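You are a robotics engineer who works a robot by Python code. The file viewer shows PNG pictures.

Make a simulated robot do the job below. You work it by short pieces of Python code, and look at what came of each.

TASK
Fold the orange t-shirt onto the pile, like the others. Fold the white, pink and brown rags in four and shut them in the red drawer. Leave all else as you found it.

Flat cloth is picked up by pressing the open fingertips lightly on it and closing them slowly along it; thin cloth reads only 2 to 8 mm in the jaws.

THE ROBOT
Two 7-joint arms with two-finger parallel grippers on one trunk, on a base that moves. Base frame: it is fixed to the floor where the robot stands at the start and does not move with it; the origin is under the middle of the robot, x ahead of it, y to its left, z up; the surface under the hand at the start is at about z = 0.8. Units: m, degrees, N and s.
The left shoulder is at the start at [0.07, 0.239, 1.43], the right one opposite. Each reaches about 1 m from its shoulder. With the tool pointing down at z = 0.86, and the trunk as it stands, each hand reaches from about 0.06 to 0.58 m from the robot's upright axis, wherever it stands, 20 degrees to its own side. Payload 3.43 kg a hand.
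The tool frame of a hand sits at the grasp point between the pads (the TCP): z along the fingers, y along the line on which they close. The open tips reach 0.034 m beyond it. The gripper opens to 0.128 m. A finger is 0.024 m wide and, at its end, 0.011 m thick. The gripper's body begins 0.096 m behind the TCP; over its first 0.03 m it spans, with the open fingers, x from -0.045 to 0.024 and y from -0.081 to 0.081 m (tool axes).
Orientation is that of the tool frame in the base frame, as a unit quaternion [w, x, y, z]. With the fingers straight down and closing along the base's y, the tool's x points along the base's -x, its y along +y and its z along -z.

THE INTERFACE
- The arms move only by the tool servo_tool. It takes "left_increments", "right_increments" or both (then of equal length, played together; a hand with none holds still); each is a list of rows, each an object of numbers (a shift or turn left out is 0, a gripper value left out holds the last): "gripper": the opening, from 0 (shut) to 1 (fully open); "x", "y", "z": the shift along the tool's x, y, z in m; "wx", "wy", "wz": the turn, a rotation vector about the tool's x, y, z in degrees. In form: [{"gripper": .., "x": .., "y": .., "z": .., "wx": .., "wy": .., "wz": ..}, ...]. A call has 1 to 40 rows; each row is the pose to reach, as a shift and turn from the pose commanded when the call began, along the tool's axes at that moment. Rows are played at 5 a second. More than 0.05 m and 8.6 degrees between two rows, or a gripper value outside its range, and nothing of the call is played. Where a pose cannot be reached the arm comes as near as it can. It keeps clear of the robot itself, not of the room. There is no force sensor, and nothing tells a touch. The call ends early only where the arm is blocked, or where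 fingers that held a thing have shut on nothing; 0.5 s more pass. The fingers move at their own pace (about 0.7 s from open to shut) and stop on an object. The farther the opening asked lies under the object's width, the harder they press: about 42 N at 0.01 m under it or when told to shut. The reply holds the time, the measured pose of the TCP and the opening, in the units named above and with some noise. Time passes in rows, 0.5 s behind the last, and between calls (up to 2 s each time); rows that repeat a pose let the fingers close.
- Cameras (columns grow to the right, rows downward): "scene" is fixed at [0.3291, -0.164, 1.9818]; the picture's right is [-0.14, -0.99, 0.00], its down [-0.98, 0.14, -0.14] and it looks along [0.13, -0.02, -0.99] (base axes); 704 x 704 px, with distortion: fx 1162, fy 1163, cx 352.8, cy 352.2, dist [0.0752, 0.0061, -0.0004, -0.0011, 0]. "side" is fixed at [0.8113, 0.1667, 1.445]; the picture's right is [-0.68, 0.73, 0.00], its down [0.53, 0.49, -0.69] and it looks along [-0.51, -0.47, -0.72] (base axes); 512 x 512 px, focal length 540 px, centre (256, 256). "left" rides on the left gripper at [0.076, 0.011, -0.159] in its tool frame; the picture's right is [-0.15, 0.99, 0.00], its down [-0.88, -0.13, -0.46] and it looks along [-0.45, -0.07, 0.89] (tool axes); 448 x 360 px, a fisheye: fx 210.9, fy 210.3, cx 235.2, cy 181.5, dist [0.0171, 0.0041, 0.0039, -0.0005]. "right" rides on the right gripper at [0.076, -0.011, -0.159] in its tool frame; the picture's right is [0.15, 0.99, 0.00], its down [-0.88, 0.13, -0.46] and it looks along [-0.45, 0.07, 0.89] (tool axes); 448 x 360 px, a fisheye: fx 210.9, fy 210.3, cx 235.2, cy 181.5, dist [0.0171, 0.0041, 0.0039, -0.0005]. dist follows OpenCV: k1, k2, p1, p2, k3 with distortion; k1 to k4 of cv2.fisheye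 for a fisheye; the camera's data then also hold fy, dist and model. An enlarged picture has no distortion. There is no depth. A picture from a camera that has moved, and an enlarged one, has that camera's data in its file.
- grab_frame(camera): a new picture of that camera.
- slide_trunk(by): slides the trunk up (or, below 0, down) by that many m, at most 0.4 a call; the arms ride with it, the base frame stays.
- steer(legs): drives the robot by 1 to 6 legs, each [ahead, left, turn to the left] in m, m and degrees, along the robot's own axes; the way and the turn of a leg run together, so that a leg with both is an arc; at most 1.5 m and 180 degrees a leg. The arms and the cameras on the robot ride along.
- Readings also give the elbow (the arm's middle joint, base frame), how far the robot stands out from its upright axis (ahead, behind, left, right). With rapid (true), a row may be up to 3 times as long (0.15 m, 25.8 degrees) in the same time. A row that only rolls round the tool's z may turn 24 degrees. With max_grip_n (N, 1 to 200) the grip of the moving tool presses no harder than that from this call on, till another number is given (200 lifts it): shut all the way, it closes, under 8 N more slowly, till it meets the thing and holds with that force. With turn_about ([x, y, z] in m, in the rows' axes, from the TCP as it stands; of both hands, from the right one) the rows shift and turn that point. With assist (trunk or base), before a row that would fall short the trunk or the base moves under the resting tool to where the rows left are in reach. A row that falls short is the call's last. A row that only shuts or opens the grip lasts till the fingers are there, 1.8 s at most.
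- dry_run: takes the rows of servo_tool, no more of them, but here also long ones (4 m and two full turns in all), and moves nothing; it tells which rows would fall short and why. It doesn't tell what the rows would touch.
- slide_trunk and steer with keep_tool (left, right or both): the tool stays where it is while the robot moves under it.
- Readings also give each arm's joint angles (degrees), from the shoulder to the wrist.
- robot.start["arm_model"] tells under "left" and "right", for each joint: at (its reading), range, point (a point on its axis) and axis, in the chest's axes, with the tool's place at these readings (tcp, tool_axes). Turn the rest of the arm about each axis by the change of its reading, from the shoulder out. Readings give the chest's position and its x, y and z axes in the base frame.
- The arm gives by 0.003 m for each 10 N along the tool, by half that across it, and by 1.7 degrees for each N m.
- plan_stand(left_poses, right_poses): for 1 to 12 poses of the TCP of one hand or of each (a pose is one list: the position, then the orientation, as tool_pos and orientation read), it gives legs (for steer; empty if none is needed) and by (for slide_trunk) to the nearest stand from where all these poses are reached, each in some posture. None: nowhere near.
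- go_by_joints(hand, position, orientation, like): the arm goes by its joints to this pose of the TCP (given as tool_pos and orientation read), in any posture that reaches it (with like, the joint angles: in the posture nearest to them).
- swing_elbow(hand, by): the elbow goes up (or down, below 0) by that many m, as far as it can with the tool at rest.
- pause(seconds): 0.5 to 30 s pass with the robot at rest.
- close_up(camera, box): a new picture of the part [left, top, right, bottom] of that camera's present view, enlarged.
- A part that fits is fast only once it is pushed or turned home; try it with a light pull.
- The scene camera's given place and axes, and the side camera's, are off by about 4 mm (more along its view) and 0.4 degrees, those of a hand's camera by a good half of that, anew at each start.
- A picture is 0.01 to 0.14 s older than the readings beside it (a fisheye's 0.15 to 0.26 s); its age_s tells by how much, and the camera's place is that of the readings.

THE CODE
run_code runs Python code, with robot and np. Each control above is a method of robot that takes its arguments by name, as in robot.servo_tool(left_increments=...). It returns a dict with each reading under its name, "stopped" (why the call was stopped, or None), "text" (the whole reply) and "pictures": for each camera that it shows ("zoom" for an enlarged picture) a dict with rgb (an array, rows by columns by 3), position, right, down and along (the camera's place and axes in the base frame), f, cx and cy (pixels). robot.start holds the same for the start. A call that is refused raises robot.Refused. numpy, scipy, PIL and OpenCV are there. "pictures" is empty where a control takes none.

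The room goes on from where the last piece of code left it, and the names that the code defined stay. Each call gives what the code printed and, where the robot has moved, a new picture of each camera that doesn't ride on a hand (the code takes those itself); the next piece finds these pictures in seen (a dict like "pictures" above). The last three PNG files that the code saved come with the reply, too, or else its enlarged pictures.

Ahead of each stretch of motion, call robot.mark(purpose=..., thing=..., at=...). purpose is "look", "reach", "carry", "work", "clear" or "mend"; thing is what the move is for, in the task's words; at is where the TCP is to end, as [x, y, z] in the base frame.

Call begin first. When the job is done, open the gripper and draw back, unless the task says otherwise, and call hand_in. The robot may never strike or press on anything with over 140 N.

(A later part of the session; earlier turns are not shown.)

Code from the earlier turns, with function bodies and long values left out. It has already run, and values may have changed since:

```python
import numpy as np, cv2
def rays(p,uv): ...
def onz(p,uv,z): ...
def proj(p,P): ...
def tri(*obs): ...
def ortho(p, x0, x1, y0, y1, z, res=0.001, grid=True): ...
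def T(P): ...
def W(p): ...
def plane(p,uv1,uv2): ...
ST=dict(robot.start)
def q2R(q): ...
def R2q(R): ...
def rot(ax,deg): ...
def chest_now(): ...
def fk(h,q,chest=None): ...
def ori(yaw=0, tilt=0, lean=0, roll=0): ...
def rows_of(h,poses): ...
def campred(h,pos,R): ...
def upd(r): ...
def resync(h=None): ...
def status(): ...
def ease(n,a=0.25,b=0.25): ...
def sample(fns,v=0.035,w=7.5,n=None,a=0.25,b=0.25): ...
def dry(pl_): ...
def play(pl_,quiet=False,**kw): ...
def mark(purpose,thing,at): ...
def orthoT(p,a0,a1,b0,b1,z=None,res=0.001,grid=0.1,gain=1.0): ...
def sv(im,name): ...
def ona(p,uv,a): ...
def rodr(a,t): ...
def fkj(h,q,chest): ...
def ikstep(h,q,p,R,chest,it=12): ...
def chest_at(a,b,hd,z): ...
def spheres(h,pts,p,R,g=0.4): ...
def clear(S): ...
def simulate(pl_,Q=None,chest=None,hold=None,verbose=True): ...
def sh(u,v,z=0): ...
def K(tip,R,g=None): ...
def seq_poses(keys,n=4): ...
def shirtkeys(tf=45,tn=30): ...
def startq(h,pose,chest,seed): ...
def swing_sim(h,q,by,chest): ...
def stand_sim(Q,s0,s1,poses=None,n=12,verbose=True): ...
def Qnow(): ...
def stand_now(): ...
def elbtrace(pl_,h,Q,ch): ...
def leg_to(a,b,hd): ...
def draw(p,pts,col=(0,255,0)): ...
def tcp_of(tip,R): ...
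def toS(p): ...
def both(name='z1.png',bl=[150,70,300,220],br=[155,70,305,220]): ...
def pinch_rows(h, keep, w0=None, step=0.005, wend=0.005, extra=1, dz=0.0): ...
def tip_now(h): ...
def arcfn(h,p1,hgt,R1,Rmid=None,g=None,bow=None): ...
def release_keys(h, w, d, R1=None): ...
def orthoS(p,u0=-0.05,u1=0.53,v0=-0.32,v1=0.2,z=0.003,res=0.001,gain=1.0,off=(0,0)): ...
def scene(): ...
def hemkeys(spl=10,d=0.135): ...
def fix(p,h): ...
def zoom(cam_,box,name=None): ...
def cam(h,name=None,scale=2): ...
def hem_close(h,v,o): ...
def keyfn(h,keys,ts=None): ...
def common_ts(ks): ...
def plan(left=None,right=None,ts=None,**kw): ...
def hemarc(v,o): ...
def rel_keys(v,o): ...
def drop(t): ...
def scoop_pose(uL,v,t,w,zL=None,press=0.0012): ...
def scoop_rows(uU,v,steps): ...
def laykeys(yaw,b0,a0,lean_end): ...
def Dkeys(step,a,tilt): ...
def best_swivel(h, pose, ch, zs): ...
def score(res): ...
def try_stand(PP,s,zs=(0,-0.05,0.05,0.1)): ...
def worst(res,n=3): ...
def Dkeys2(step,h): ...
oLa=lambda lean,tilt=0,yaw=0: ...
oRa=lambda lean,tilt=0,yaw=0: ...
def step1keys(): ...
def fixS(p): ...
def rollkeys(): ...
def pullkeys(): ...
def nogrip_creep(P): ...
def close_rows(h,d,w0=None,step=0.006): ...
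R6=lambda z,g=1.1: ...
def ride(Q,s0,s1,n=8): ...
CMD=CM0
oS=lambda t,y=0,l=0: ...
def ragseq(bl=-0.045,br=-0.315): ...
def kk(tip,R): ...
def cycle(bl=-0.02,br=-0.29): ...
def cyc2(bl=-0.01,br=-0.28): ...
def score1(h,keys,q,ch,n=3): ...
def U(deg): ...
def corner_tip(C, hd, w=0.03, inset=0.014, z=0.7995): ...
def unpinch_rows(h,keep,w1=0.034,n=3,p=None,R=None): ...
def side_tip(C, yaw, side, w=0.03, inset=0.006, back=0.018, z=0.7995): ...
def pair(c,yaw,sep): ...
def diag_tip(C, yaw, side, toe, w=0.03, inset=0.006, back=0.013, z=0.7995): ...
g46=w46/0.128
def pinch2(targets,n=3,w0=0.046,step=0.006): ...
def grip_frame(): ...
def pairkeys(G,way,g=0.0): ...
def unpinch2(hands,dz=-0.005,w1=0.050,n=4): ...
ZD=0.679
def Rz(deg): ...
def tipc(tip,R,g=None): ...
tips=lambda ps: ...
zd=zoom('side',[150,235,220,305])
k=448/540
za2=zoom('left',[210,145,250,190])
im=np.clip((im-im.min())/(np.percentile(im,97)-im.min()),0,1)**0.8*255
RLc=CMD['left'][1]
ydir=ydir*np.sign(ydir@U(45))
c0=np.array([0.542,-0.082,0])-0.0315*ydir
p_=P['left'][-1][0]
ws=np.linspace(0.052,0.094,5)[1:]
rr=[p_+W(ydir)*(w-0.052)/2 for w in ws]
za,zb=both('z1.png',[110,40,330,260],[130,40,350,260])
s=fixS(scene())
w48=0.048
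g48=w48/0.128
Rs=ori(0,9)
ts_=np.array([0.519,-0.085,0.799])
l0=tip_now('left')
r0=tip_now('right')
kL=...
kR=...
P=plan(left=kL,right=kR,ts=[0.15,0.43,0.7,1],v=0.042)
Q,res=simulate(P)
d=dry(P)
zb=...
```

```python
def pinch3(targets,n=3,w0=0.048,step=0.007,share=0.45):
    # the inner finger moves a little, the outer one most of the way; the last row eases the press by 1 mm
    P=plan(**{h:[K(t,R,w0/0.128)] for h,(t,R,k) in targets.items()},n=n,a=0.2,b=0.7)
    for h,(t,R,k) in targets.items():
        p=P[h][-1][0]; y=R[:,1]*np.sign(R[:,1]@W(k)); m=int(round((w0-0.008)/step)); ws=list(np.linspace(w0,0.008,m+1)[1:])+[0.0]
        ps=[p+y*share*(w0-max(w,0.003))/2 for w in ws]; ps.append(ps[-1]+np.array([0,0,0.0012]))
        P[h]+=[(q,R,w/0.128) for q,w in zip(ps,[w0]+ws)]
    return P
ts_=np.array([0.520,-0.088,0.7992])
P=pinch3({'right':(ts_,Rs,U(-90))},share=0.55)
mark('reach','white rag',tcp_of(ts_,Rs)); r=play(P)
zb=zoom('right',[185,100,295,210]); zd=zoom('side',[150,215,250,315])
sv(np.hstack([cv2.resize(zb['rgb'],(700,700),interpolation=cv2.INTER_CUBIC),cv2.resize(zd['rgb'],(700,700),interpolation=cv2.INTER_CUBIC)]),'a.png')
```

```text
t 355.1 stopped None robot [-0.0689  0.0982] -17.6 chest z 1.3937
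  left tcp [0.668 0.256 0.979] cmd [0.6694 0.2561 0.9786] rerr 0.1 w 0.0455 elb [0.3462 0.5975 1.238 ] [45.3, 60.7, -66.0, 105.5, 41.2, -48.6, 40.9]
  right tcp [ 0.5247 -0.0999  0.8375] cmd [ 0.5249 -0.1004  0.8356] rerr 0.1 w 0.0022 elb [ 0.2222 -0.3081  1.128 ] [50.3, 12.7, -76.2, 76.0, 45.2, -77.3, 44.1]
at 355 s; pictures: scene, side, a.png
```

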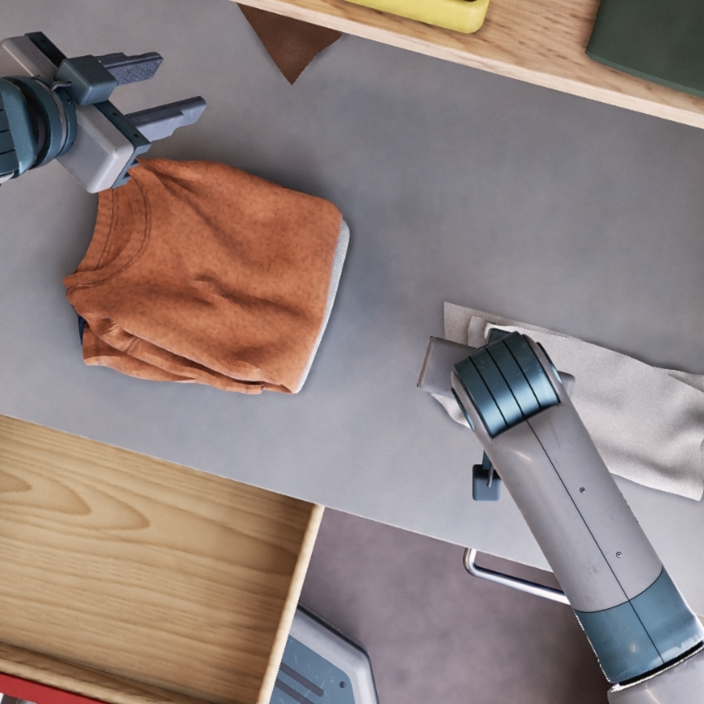

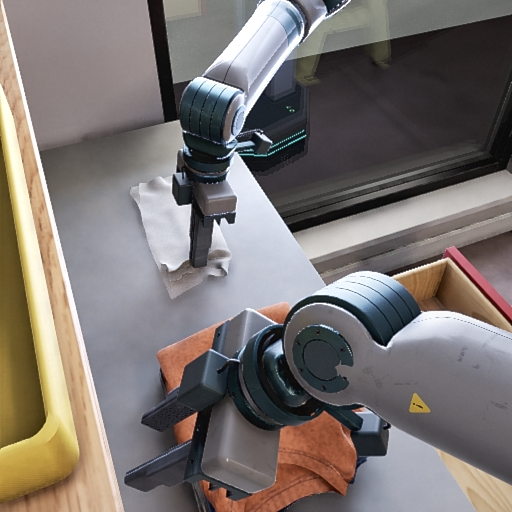

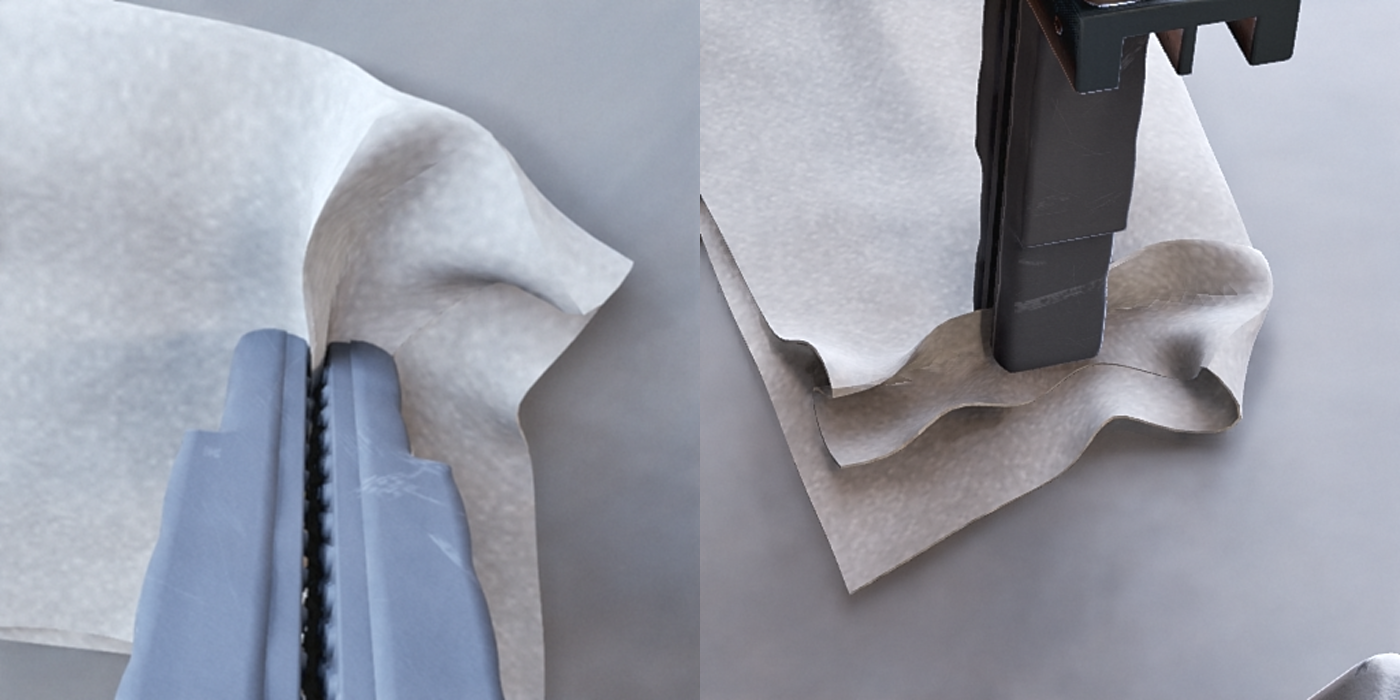

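```python
p_,R_=CMD['right']; y_=R_[:,1]*np.sign(R_[:,1]@W(U(90))); p_=p_+np.array([0,0,-0.0006])
ws=[0.013,0.023,0.033]
ps=[p_+y_*0.75*(w-0.002)/2 for w in ws]
P={'right':[(q,R_,w/0.128) for q,w in zip(ps+[ps[-1]+np.array([0,0,0.004]),ps[-1]+np.array([0,0,0.014])],[0.0]+ws+[0.036])]}
P['right'][3]=(ps[-1]+np.array([0,0,0.001]),R_,0.033/0.128)
mark('mend','white rag',T(P['right'][-1][0])); r=play(P)
zb=zoom('right',[165,70,315,220]); zd=zoom('side',[150,215,250,315])
sv(np.hstack([orthoT(zb,0.45,0.61,-0.17,-0.01,z=0.804,res=0.00023,grid=0.02)[:690],cv2.resize(zd['rgb'],(690,690),interpolation=cv2.INTER_CUBIC)]),'a.png')
```

```text
t 356.9 stopped None robot [-0.0689  0.0982] -17.6 chest z 1.3937
  left tcp [0.6679 0.2558 0.9793] cmd [0.6694 0.2561 0.9786] rerr 0.2 w 0.0455 elb [0.3458 0.5984 1.238 ] [45.3, 60.7, -66.0, 105.6, 41.2, -48.6, 41.0]
  right tcp [ 0.5239 -0.0896  0.8496] cmd [ 0.5249 -0.0887  0.849 ] rerr 0.2 w 0.0363 elb [ 0.2263 -0.3052  1.131 ] [50.7, 12.1, -75.9, 77.6, 45.0, -79.3, 45.4]
at 357 s; pictures: scene, side, a.png
```

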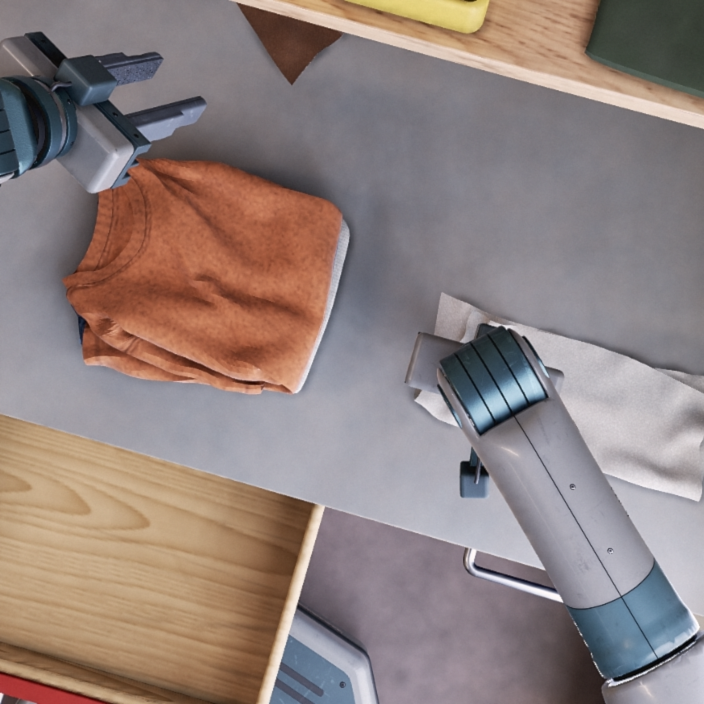

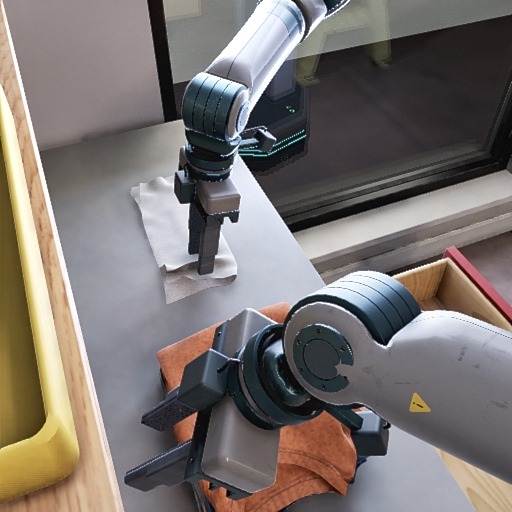

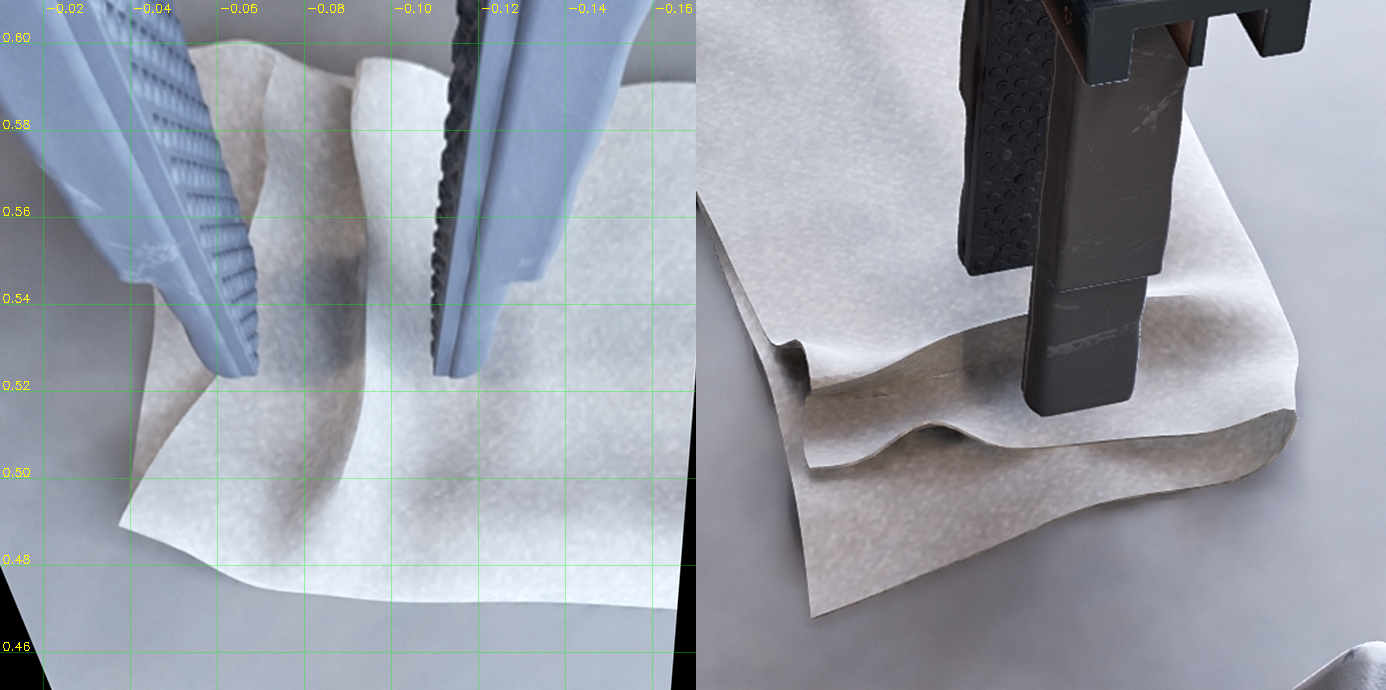

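```python
ts_=np.array([0.523,-0.0835,0.7988])
P=pinch3({'right':(ts_,Rs,U(-90))},n=3,w0=0.050,step=0.006,share=0.75)
P['right'][0]=(W(tcp_of(ts_+[0,0,0.013],Rs)),Rs,0.05/0.128); P['right'][1]=(W(tcp_of(ts_+[0,0,0.005],Rs)),Rs,0.05/0.128)
mark('reach','white rag',tcp_of(ts_,Rs)); r=play(P)
zb=zoom('right',[185,100,295,210]); zd=zoom('side',[150,215,250,315])
sv(np.hstack([cv2.resize(zb['rgb'],(700,700),interpolation=cv2.INTER_CUBIC),cv2.resize(zd['rgb'],(700,700),interpolation=cv2.INTER_CUBIC)]),'a.png')
```

```text
t 359.5 stopped None robot [-0.0689  0.0982] -17.6 chest z 1.3937
  left tcp [0.6679 0.2559 0.9791] cmd [0.6694 0.2561 0.9786] rerr 0.3 w 0.0455 elb [0.3462 0.5975 1.238 ] [45.3, 60.7, -66.0, 105.5, 41.2, -48.6, 40.9]
  right tcp [ 0.5275 -0.1005  0.8375] cmd [ 0.5279 -0.1011  0.8352] rerr 0.5 w 0.0033 elb [ 0.2218 -0.3072  1.127 ] [49.9, 12.6, -75.3, 75.4, 45.1, -76.9, 43.2]
at 360 s; pictures: scene, side, a.png
```

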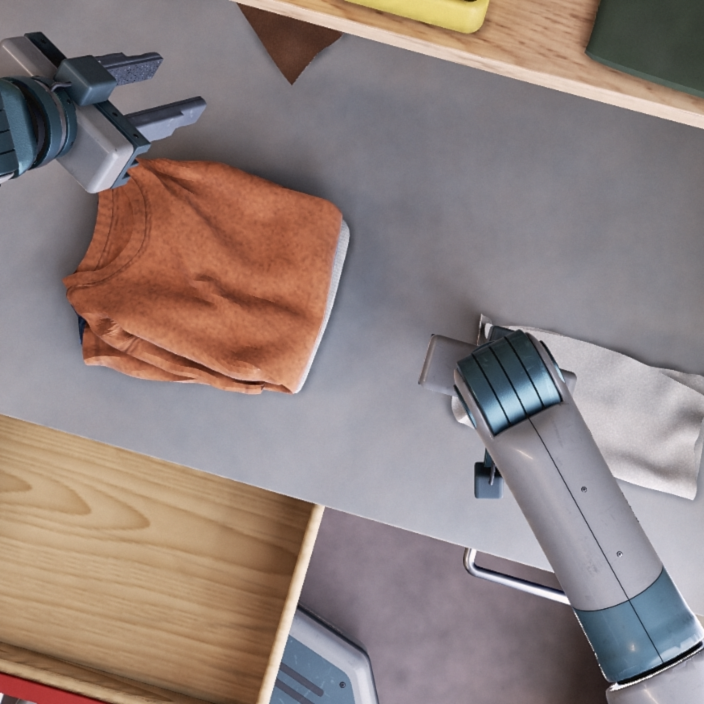

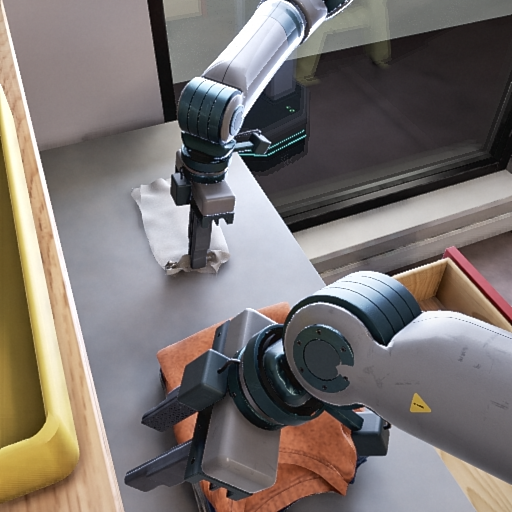

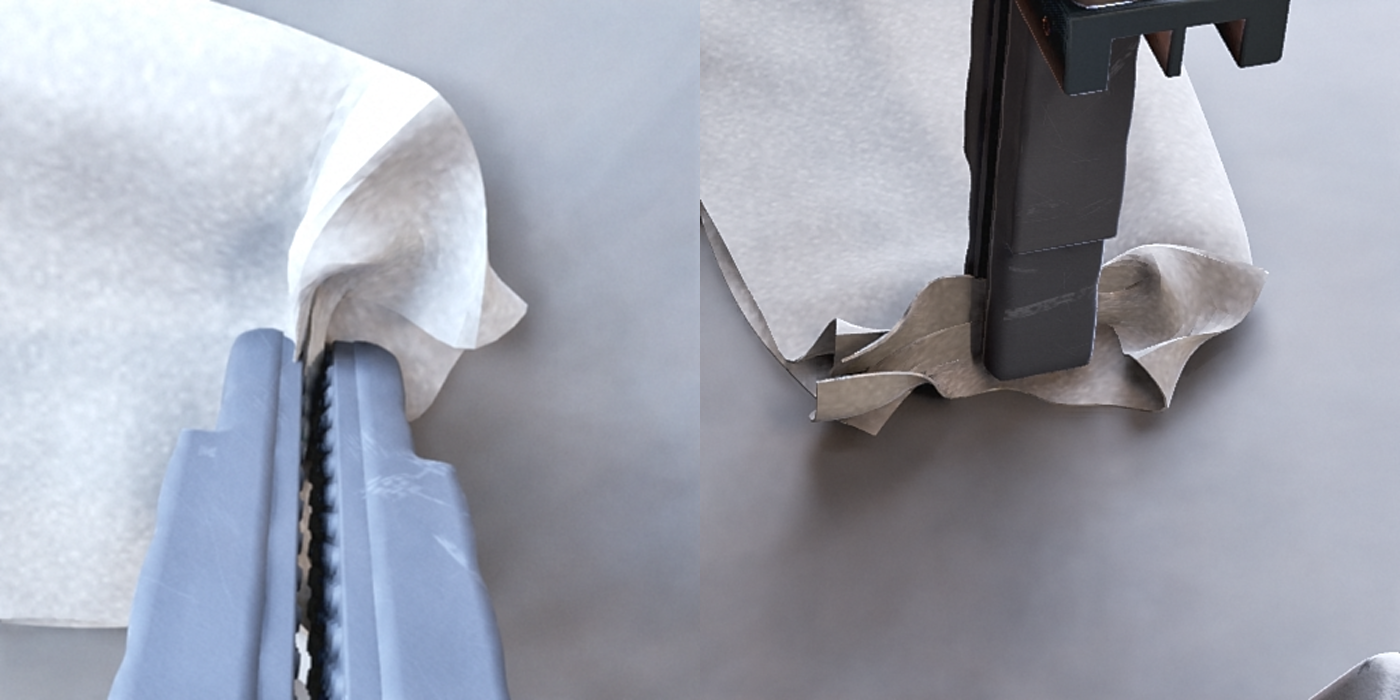

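```python
kR=[K((0.522,-0.112,0.862),ori(0,9,0),0.0)]
P=plan(right=kR,n=4,a=0.3,b=0.3)
mark('carry','white rag',kR[-1][0]); r=play(P)
zb=zoom('right',[150,60,330,240]); zd=zoom('side',[120,170,260,310])
sv(np.hstack([cv2.resize(zb['rgb'],(700,700),interpolation=cv2.INTER_CUBIC),cv2.resize(zd['rgb'],(700,700),interpolation=cv2.INTER_CUBIC)]),'a.png')
```

```text
t 360.8 stopped None robot [-0.069   0.0982] -17.6 chest z 1.3937
  left tcp [0.668  0.2559 0.9792] cmd [0.6694 0.2561 0.9786] rerr 0.2 w 0.0455 elb [0.3458 0.5984 1.238 ] [45.3, 60.8, -66.0, 105.6, 41.2, -48.6, 41.0]
  right tcp [ 0.5258 -0.1123  0.8978] cmd [ 0.5269 -0.112   0.8972] rerr 0.4 w 0.0033 elb [ 0.2269 -0.3334  1.151 ] [53.5, 15.8, -73.9, 83.6, 48.3, -83.3, 45.8]
at 361 s; pictures: scene, side, a.png
```

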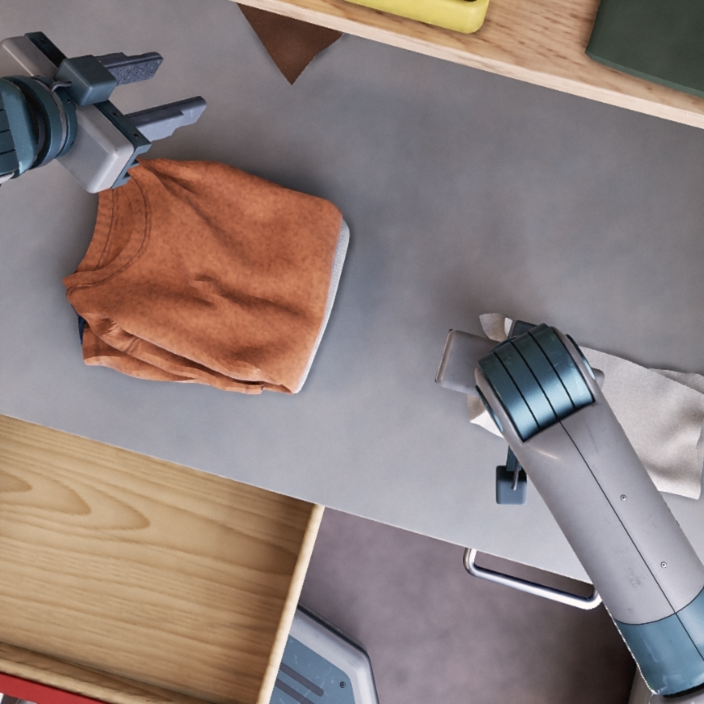

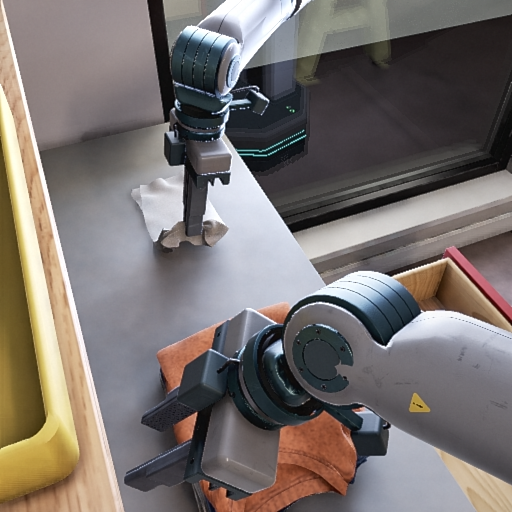

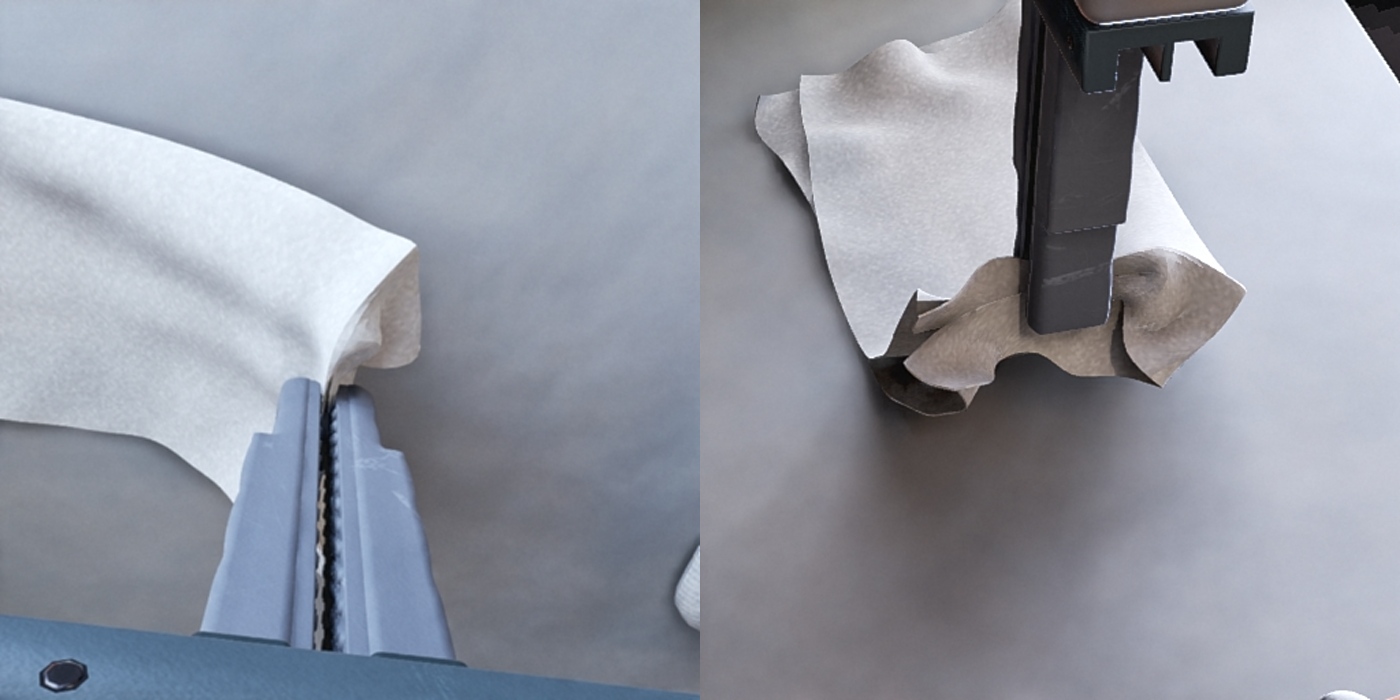

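```python
kR=[K((0.51,-0.135,0.965),ori(0,9,12),0.0),K((0.45,-0.10,1.05),ori(0,9,28)),K((0.315,0.02,1.04),ori(0,9,40)),K((0.272,0.13,1.0),ori(0,9,40)),K((0.27,0.27,0.94),ori(0,9,36))]
lay=[K((0.27,0.21,0.885),ori(0,9,28)),K((0.27,0.12,0.815),ori(0,9,15)),K((0.27,0.05,0.772),ori(0,9,3)),K((0.272,0.085,0.735),ori(0,9,0)),K((0.274,0.135,ZD+0.006),ori(0,9,0))]
P=plan(right=kR,v=0.035,b=0.35); Q,res=simulate(P); d=dry(P)
simulate({'right':seq_poses([k[:2] for k in kR[-1:]+lay],4)},Q)
if 'every row' in d['text'] and res['right ik'][0]>-0.002 and res['arms'][0]>0.02:
    mark('carry','white rag',kR[-1][0]); r=play(P)
    rc=cam('right','c.png')
```

```text
sim 29 rows: {'right lim': (9.027, 17, 'j4')}
   right [ 29.   0. -78. 117.  32. -82.  79.] elbow [ 0.1394 -0.1821  1.0231]
29 rows: every row is in reach
sim 20 rows: {'right drawerR': (0.048, 19, 'body')}
   right [ 27.   0. -92.  86.  19. -82.  73.] elbow [ 0.1219 -0.175   1.013 ]
t 366.9 stopped None robot [-0.0689  0.0982] -17.6 chest z 1.3942
  left tcp [0.668  0.2559 0.979 ] cmd [0.6694 0.2561 0.9786] rerr 0.2 w 0.0455 elb [0.3462 0.5975 1.2381] [45.3, 60.6, -66.0, 105.4, 41.2, -48.7, 40.9]
  right tcp [0.2721 0.2491 0.9685] cmd [0.2729 0.2495 0.9682] rerr 0.4 w 0.0033 elb [ 0.1362 -0.1845  1.022 ] [28.7, 0.5, -77.7, 116.4, 32.1, -81.0, 78.1]
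at 368 s; pictures: scene, side, c.png
```

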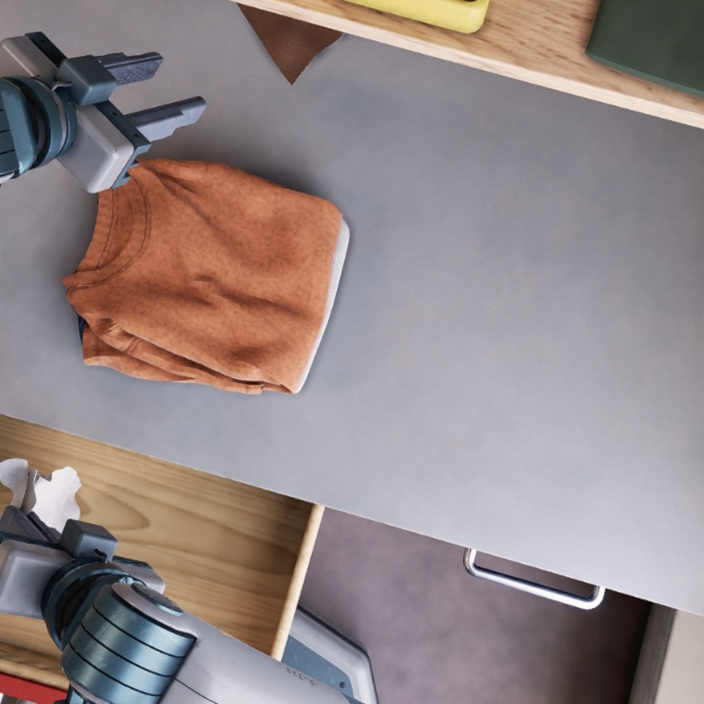

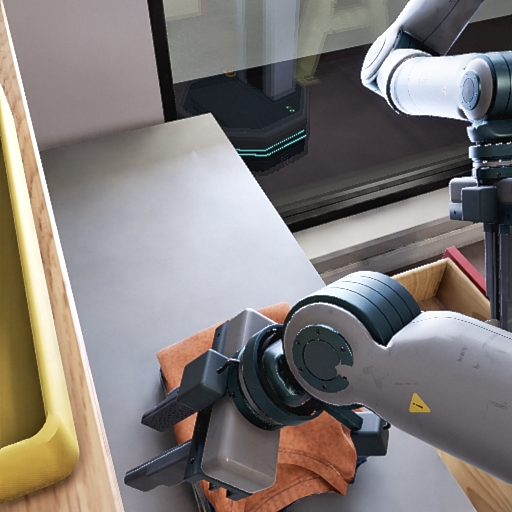

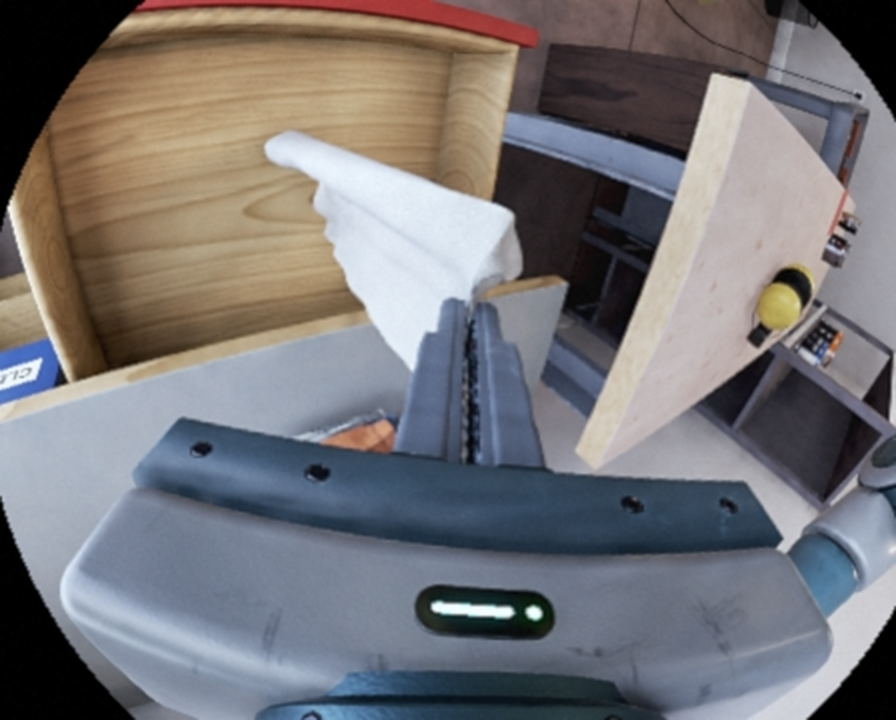

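```python
lay=[K((0.272,0.27,0.917),ori(0,9,34),0.0),K((0.272,0.20,0.882),ori(0,9,27)),K((0.273,0.115,0.815),ori(0,9,14)),K((0.274,0.048,0.768),ori(0,9,3))]
P=plan(right=lay,v=0.028,b=0.35); Q,res=simulate(P)
mark('work','white rag',lay[-1][0]); r=play(P)
rc=cam('right','c.png'); s=fixS(scene())
sv(np.hstack([orthoT(p,0.12,0.40,0.0,0.32,z=0.681,res=0.0005,grid=0.05) for p in (s,rc)]),'a.png')
```

```text
sim 16 rows: {}
   right [ 32.  14. -87. 108.  25. -89.  72.] elbow [ 0.1184 -0.2802  1.0367]
t 372.0 stopped None robot [-0.0689  0.0982] -17.6 chest z 1.3939
  left tcp [0.668  0.2558 0.9791] cmd [0.6694 0.2561 0.9786] rerr 0.2 w 0.0455 elb [0.3462 0.5975 1.2381] [45.3, 60.6, -66.0, 105.4, 41.3, -48.6, 40.9]
  right tcp [0.2778 0.0464 0.8038] cmd [0.2789 0.0462 0.8031] rerr 0.1 w 0.0033 elb [ 0.1172 -0.2817  1.034 ] [31.5, 13.8, -86.7, 108.1, 24.6, -89.7, 71.8]
at 372 s; pictures: scene, side, c.png, a.png
```

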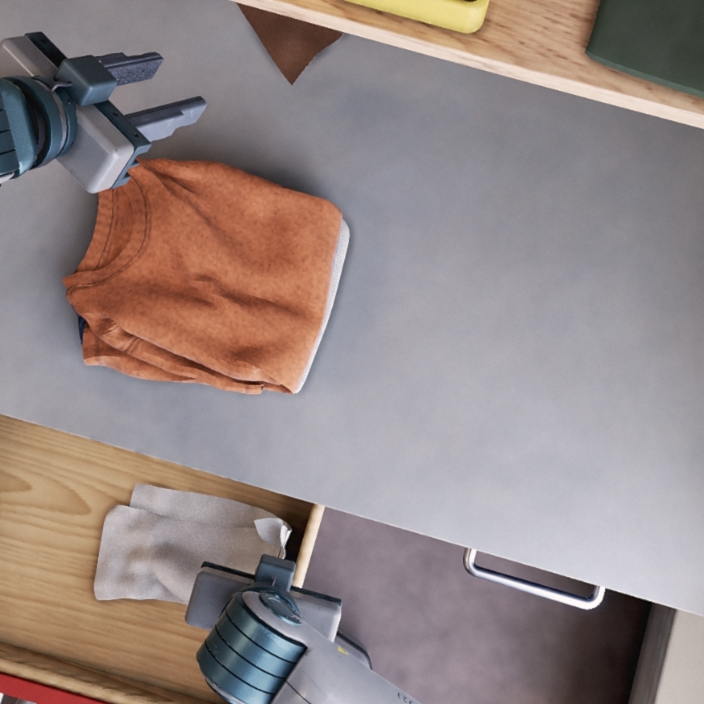

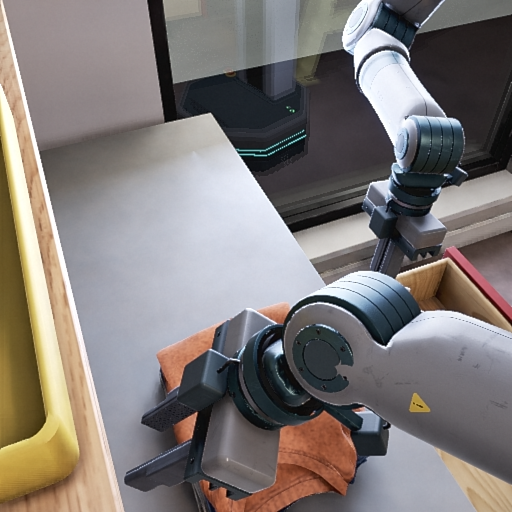

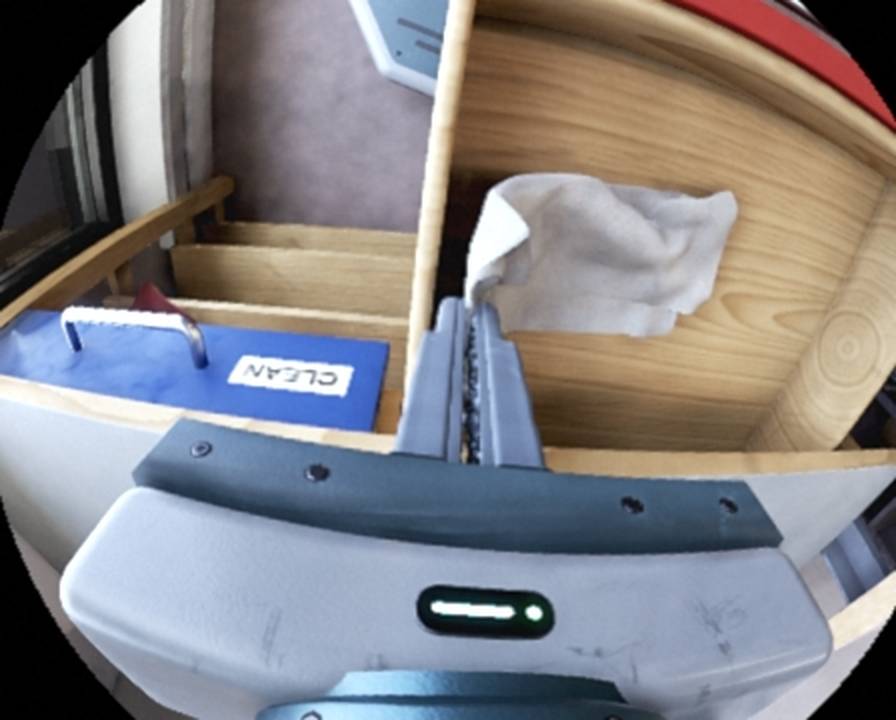

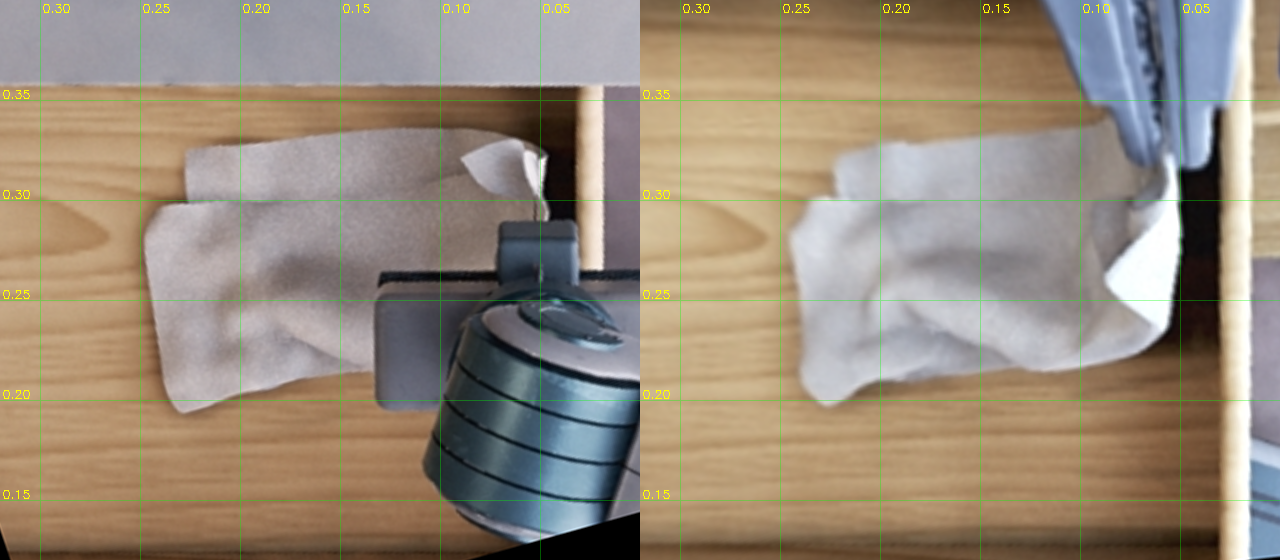

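```python
fold=[K((0.269,0.095,0.758),ori(2,9,2),0.0),K((0.262,0.142,0.728),ori(4,9,0)),K((0.257,0.172,ZD+0.010),ori(5,9,0))]
P=plan(right=fold,v=0.022,b=0.45); Q,res=simulate(P)
mark('work','white rag',fold[-1][0]); r=play(P)
zb=zoom('right',[130,40,350,260],'c.png'); s=fixS(scene())
sv(np.hstack([orthoT(p,0.12,0.40,0.0,0.32,z=0.683,res=0.0005,grid=0.05) for p in (s,zb)]),'a.png')
```

```text
sim 10 rows: {}
   right [ 26.  -3. -94.  85.  18. -83.  71.] elbow [ 0.1214 -0.1477  1.0124]
t 374.5 stopped None robot [-0.069   0.0982] -17.6 chest z 1.3937
  left tcp [0.668  0.2559 0.9791] cmd [0.6694 0.2561 0.9786] rerr 0.2 w 0.0455 elb [0.3466 0.5965 1.237 ] [45.4, 60.6, -66.0, 105.4, 41.2, -48.7, 40.9]
  right tcp [0.2613 0.1724 0.7245] cmd [0.2619 0.1724 0.7242] rerr 0.3 w 0.0033 elb [ 0.122  -0.1503  1.012 ] [26.6, -3.4, -94.3, 84.2, 18.1, -83.0, 71.3]
at 374 s; pictures: scene, side, c.png, a.png
```

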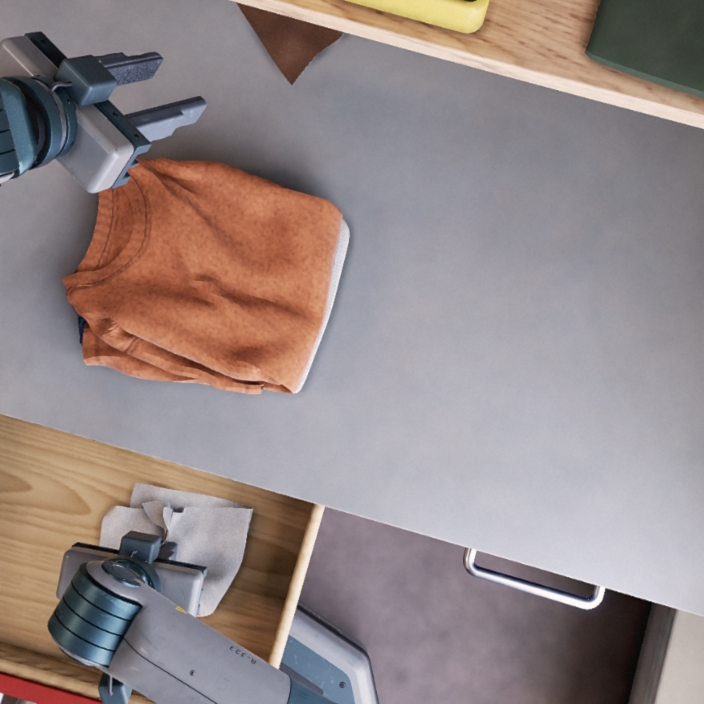

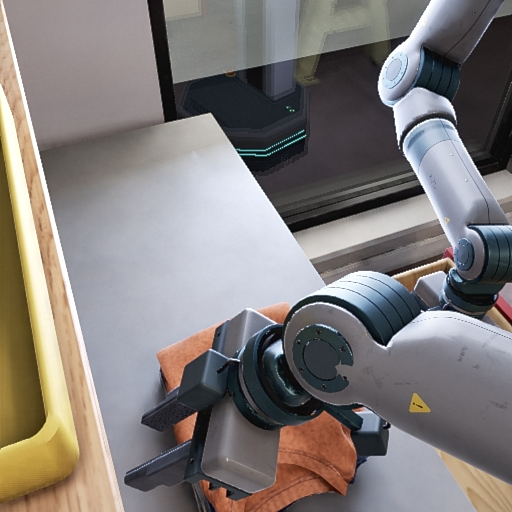

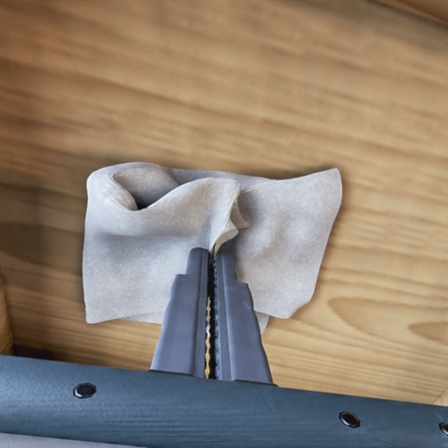

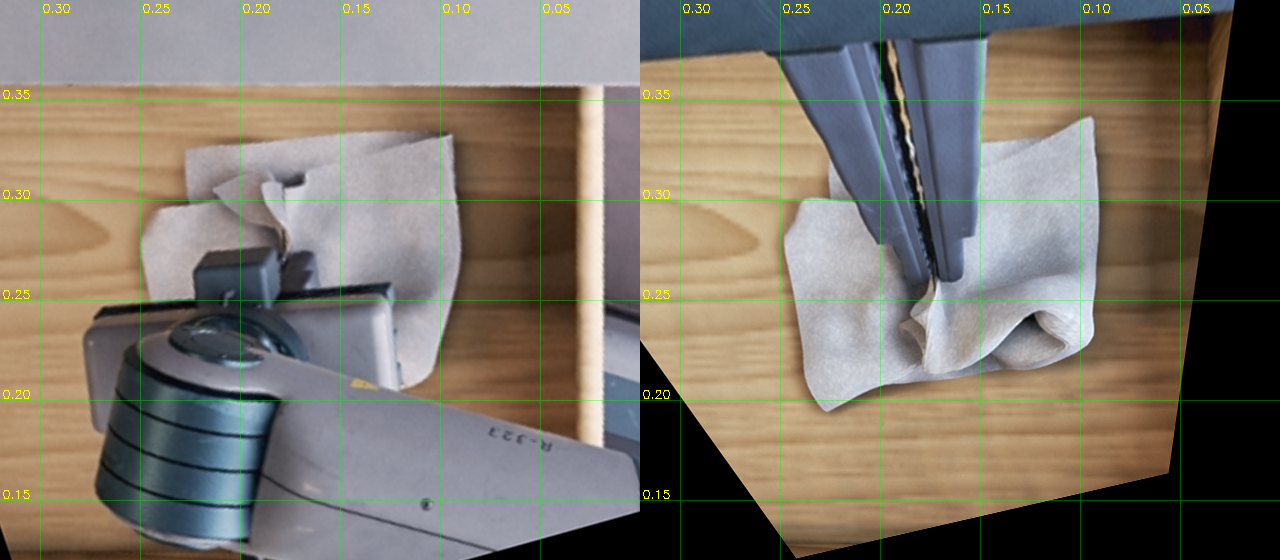

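```python
p_,R_=CMD['right']
P={'right':[(p_+np.array([0,0,-0.005]),R_,0.0),(p_+np.array([0,0,-0.0085]),R_,0.0)]}
mark('work','white rag',T(P['right'][-1][0])); r=play(P)
dz=ST['right_tool_pos'][2]-CMD['right'][0][2]; print('deflection',dz)
```

```text
t 375.2 stopped None robot [-0.069   0.0982] -17.6 chest z 1.3937
  left tcp [0.6679 0.2559 0.9791] cmd [0.6694 0.2561 0.9786] rerr 0.2 w 0.0455 elb [0.3466 0.5965 1.237 ] [45.4, 60.6, -66.0, 105.4, 41.2, -48.7, 40.9]
  right tcp [0.2611 0.1729 0.7166] cmd [0.2619 0.1724 0.7157] rerr 0.3 w 0.0033 elb [ 0.1199 -0.148   1.011 ] [26.2, -3.6, -94.4, 82.7, 17.8, -81.8, 71.1]
deflection 0.0009034614575053057
at 375 s; pictures: scene, side
```

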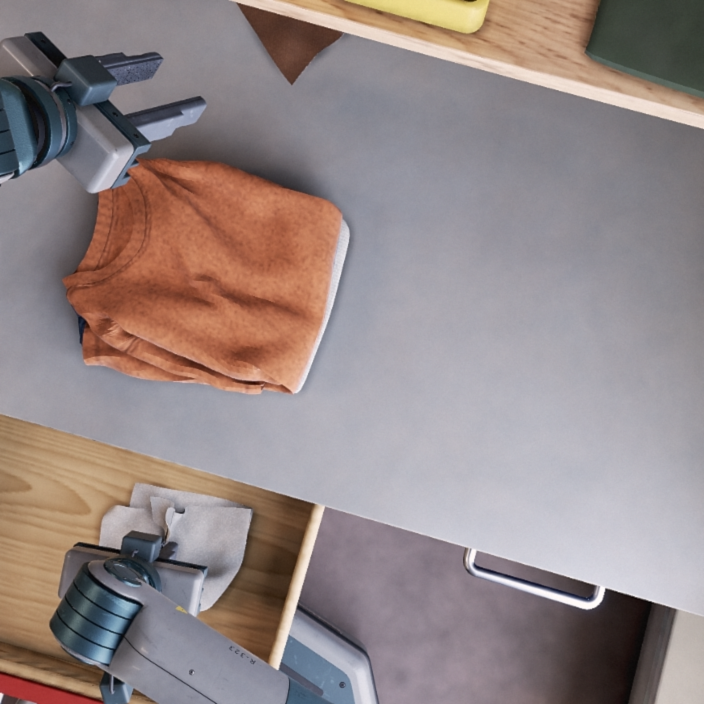

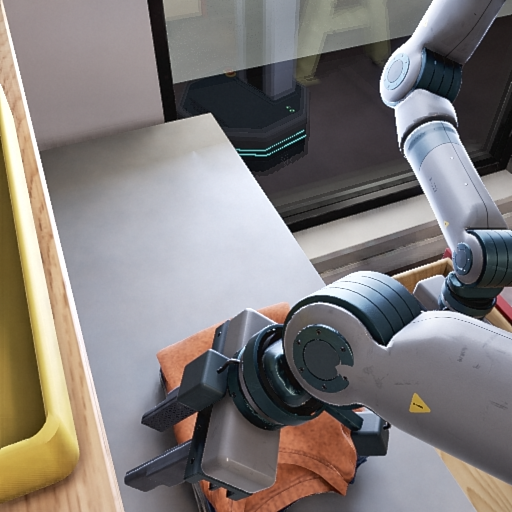

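```python
p_,R_=CMD['right']; y_=R_[:,1]*np.sign(R_[:,1]@W(U(90))); p_=p_+np.array([0,0,-0.0022])
ws=list(np.linspace(0.003,0.066,6)[1:]); ps=[p_+y_*0.8*(w-0.003)/2 for w in ws]
P={'right':[(q,R_,w/0.128) for q,w in zip([p_]+ps+[ps[-1]+np.array([0,0,0.0004])],[0.0,0.0]+ws)]}
mark('work','white rag',T(P['right'][-1][0])); r=play(P)
print('deflection',ST['right_tool_pos'][2]-CMD['right'][0][2])
zb=zoom('right',[130,60,310,240]); s=fixS(zoom('scene',[70,460,290,680]))
sv(np.hstack([cv2.resize(zb['rgb'],(704,704),interpolation=cv2.INTER_CUBIC),s['rgb']]),'a.png')
```

```text
t 376.8 stopped None robot [-0.0689  0.0982] -17.6 chest z 1.3937
  left tcp [0.668  0.2559 0.979 ] cmd [0.6694 0.2561 0.9786] rerr 0.2 w 0.0455 elb [0.3466 0.5965 1.237 ] [45.4, 60.5, -66.0, 105.4, 41.2, -48.7, 40.9]
  right tcp [0.2593 0.1973 0.7143] cmd [0.2597 0.1975 0.7139] rerr 0.3 w 0.0666 elb [ 0.1191 -0.1242  1.011 ] [25.2, -6.5, -94.5, 79.4, 17.3, -81.1, 70.7]
deflection 0.0004034614575053608
at 377 s; pictures: scene, side, a.png
```

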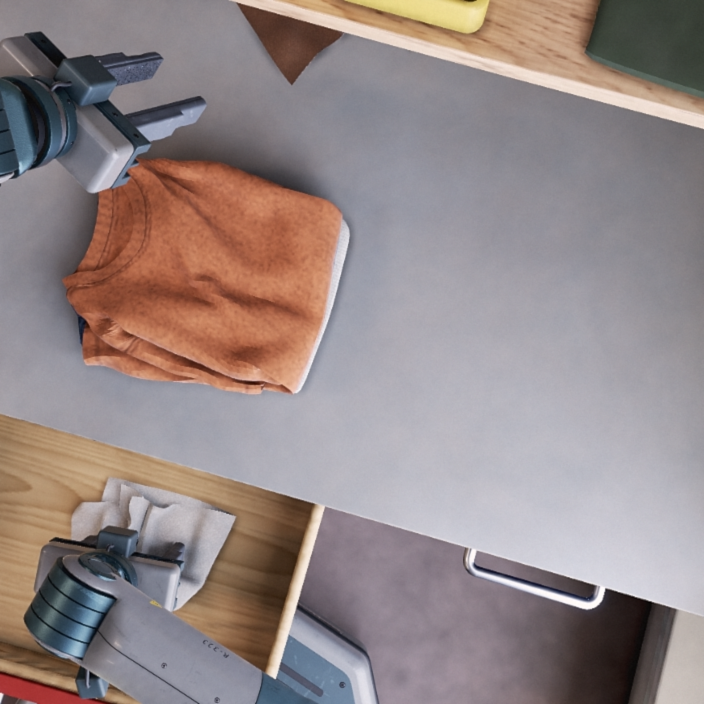

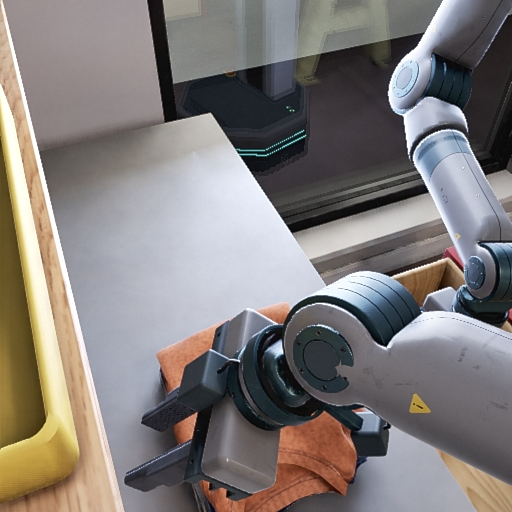

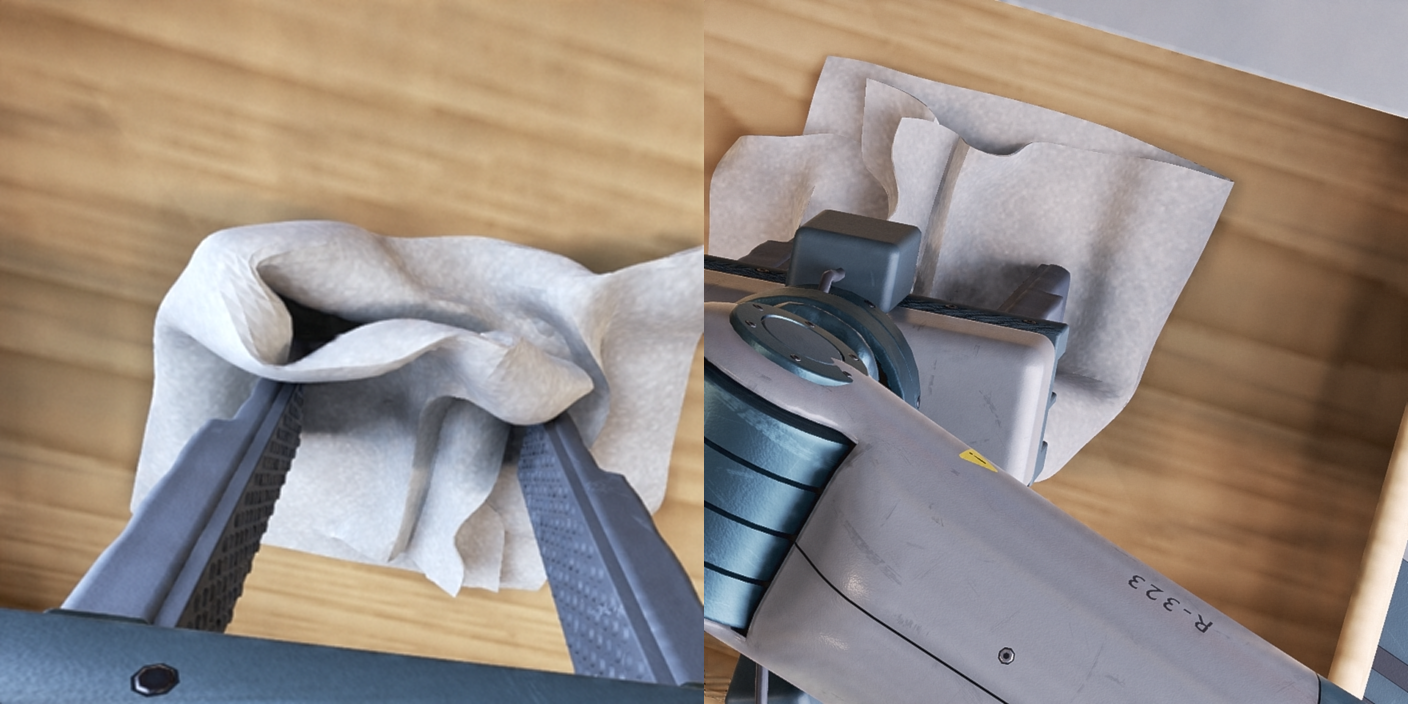

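```python
r0=tip_now('right')
kR=[K(r0+[0.004,0,0.05],CMD['right'][1]),K((0.265,0.15,0.80),ori(0,9,12),0.05/0.128)]
P=plan(right=kR,v=0.03); Q,res=simulate(P)
mark('clear','white rag',kR[-1][0]); r=play(P)
zb=zoom('right',[190,70,330,210]); s=fixS(zoom('scene',[50,450,270,670]))
sv(np.hstack([cv2.resize(zb['rgb'],(704,704),interpolation=cv2.INTER_CUBIC),s['rgb']]),'a.png')
sv(np.hstack([orthoT(p,0.15,0.37,0.08,0.32,z=0.683,res=0.0004,grid=0.05) for p in (zb,s)]),'b.png')
```

```text
sim 7 rows: {}
   right [ 29.   6. -85. 108.  25. -88.  74.] elbow [ 0.1199 -0.221   1.0198]
t 378.6 stopped None robot [-0.069   0.0982] -17.6 chest z 1.3937
  left tcp [0.6681 0.2558 0.9791] cmd [0.6694 0.2561 0.9786] rerr 0.2 w 0.0455 elb [0.3462 0.5975 1.237 ] [45.4, 60.6, -66.0, 105.4, 41.3, -48.6, 40.9]
  right tcp [0.2687 0.1422 0.8356] cmd [0.2697 0.1427 0.8344] rerr 0.3 w 0.0514 elb [ 0.1192 -0.2249  1.018 ] [28.6, 6.3, -84.9, 108.1, 24.1, -88.4, 74.3]
at 379 s; pictures: scene, side, a.png, b.png
```

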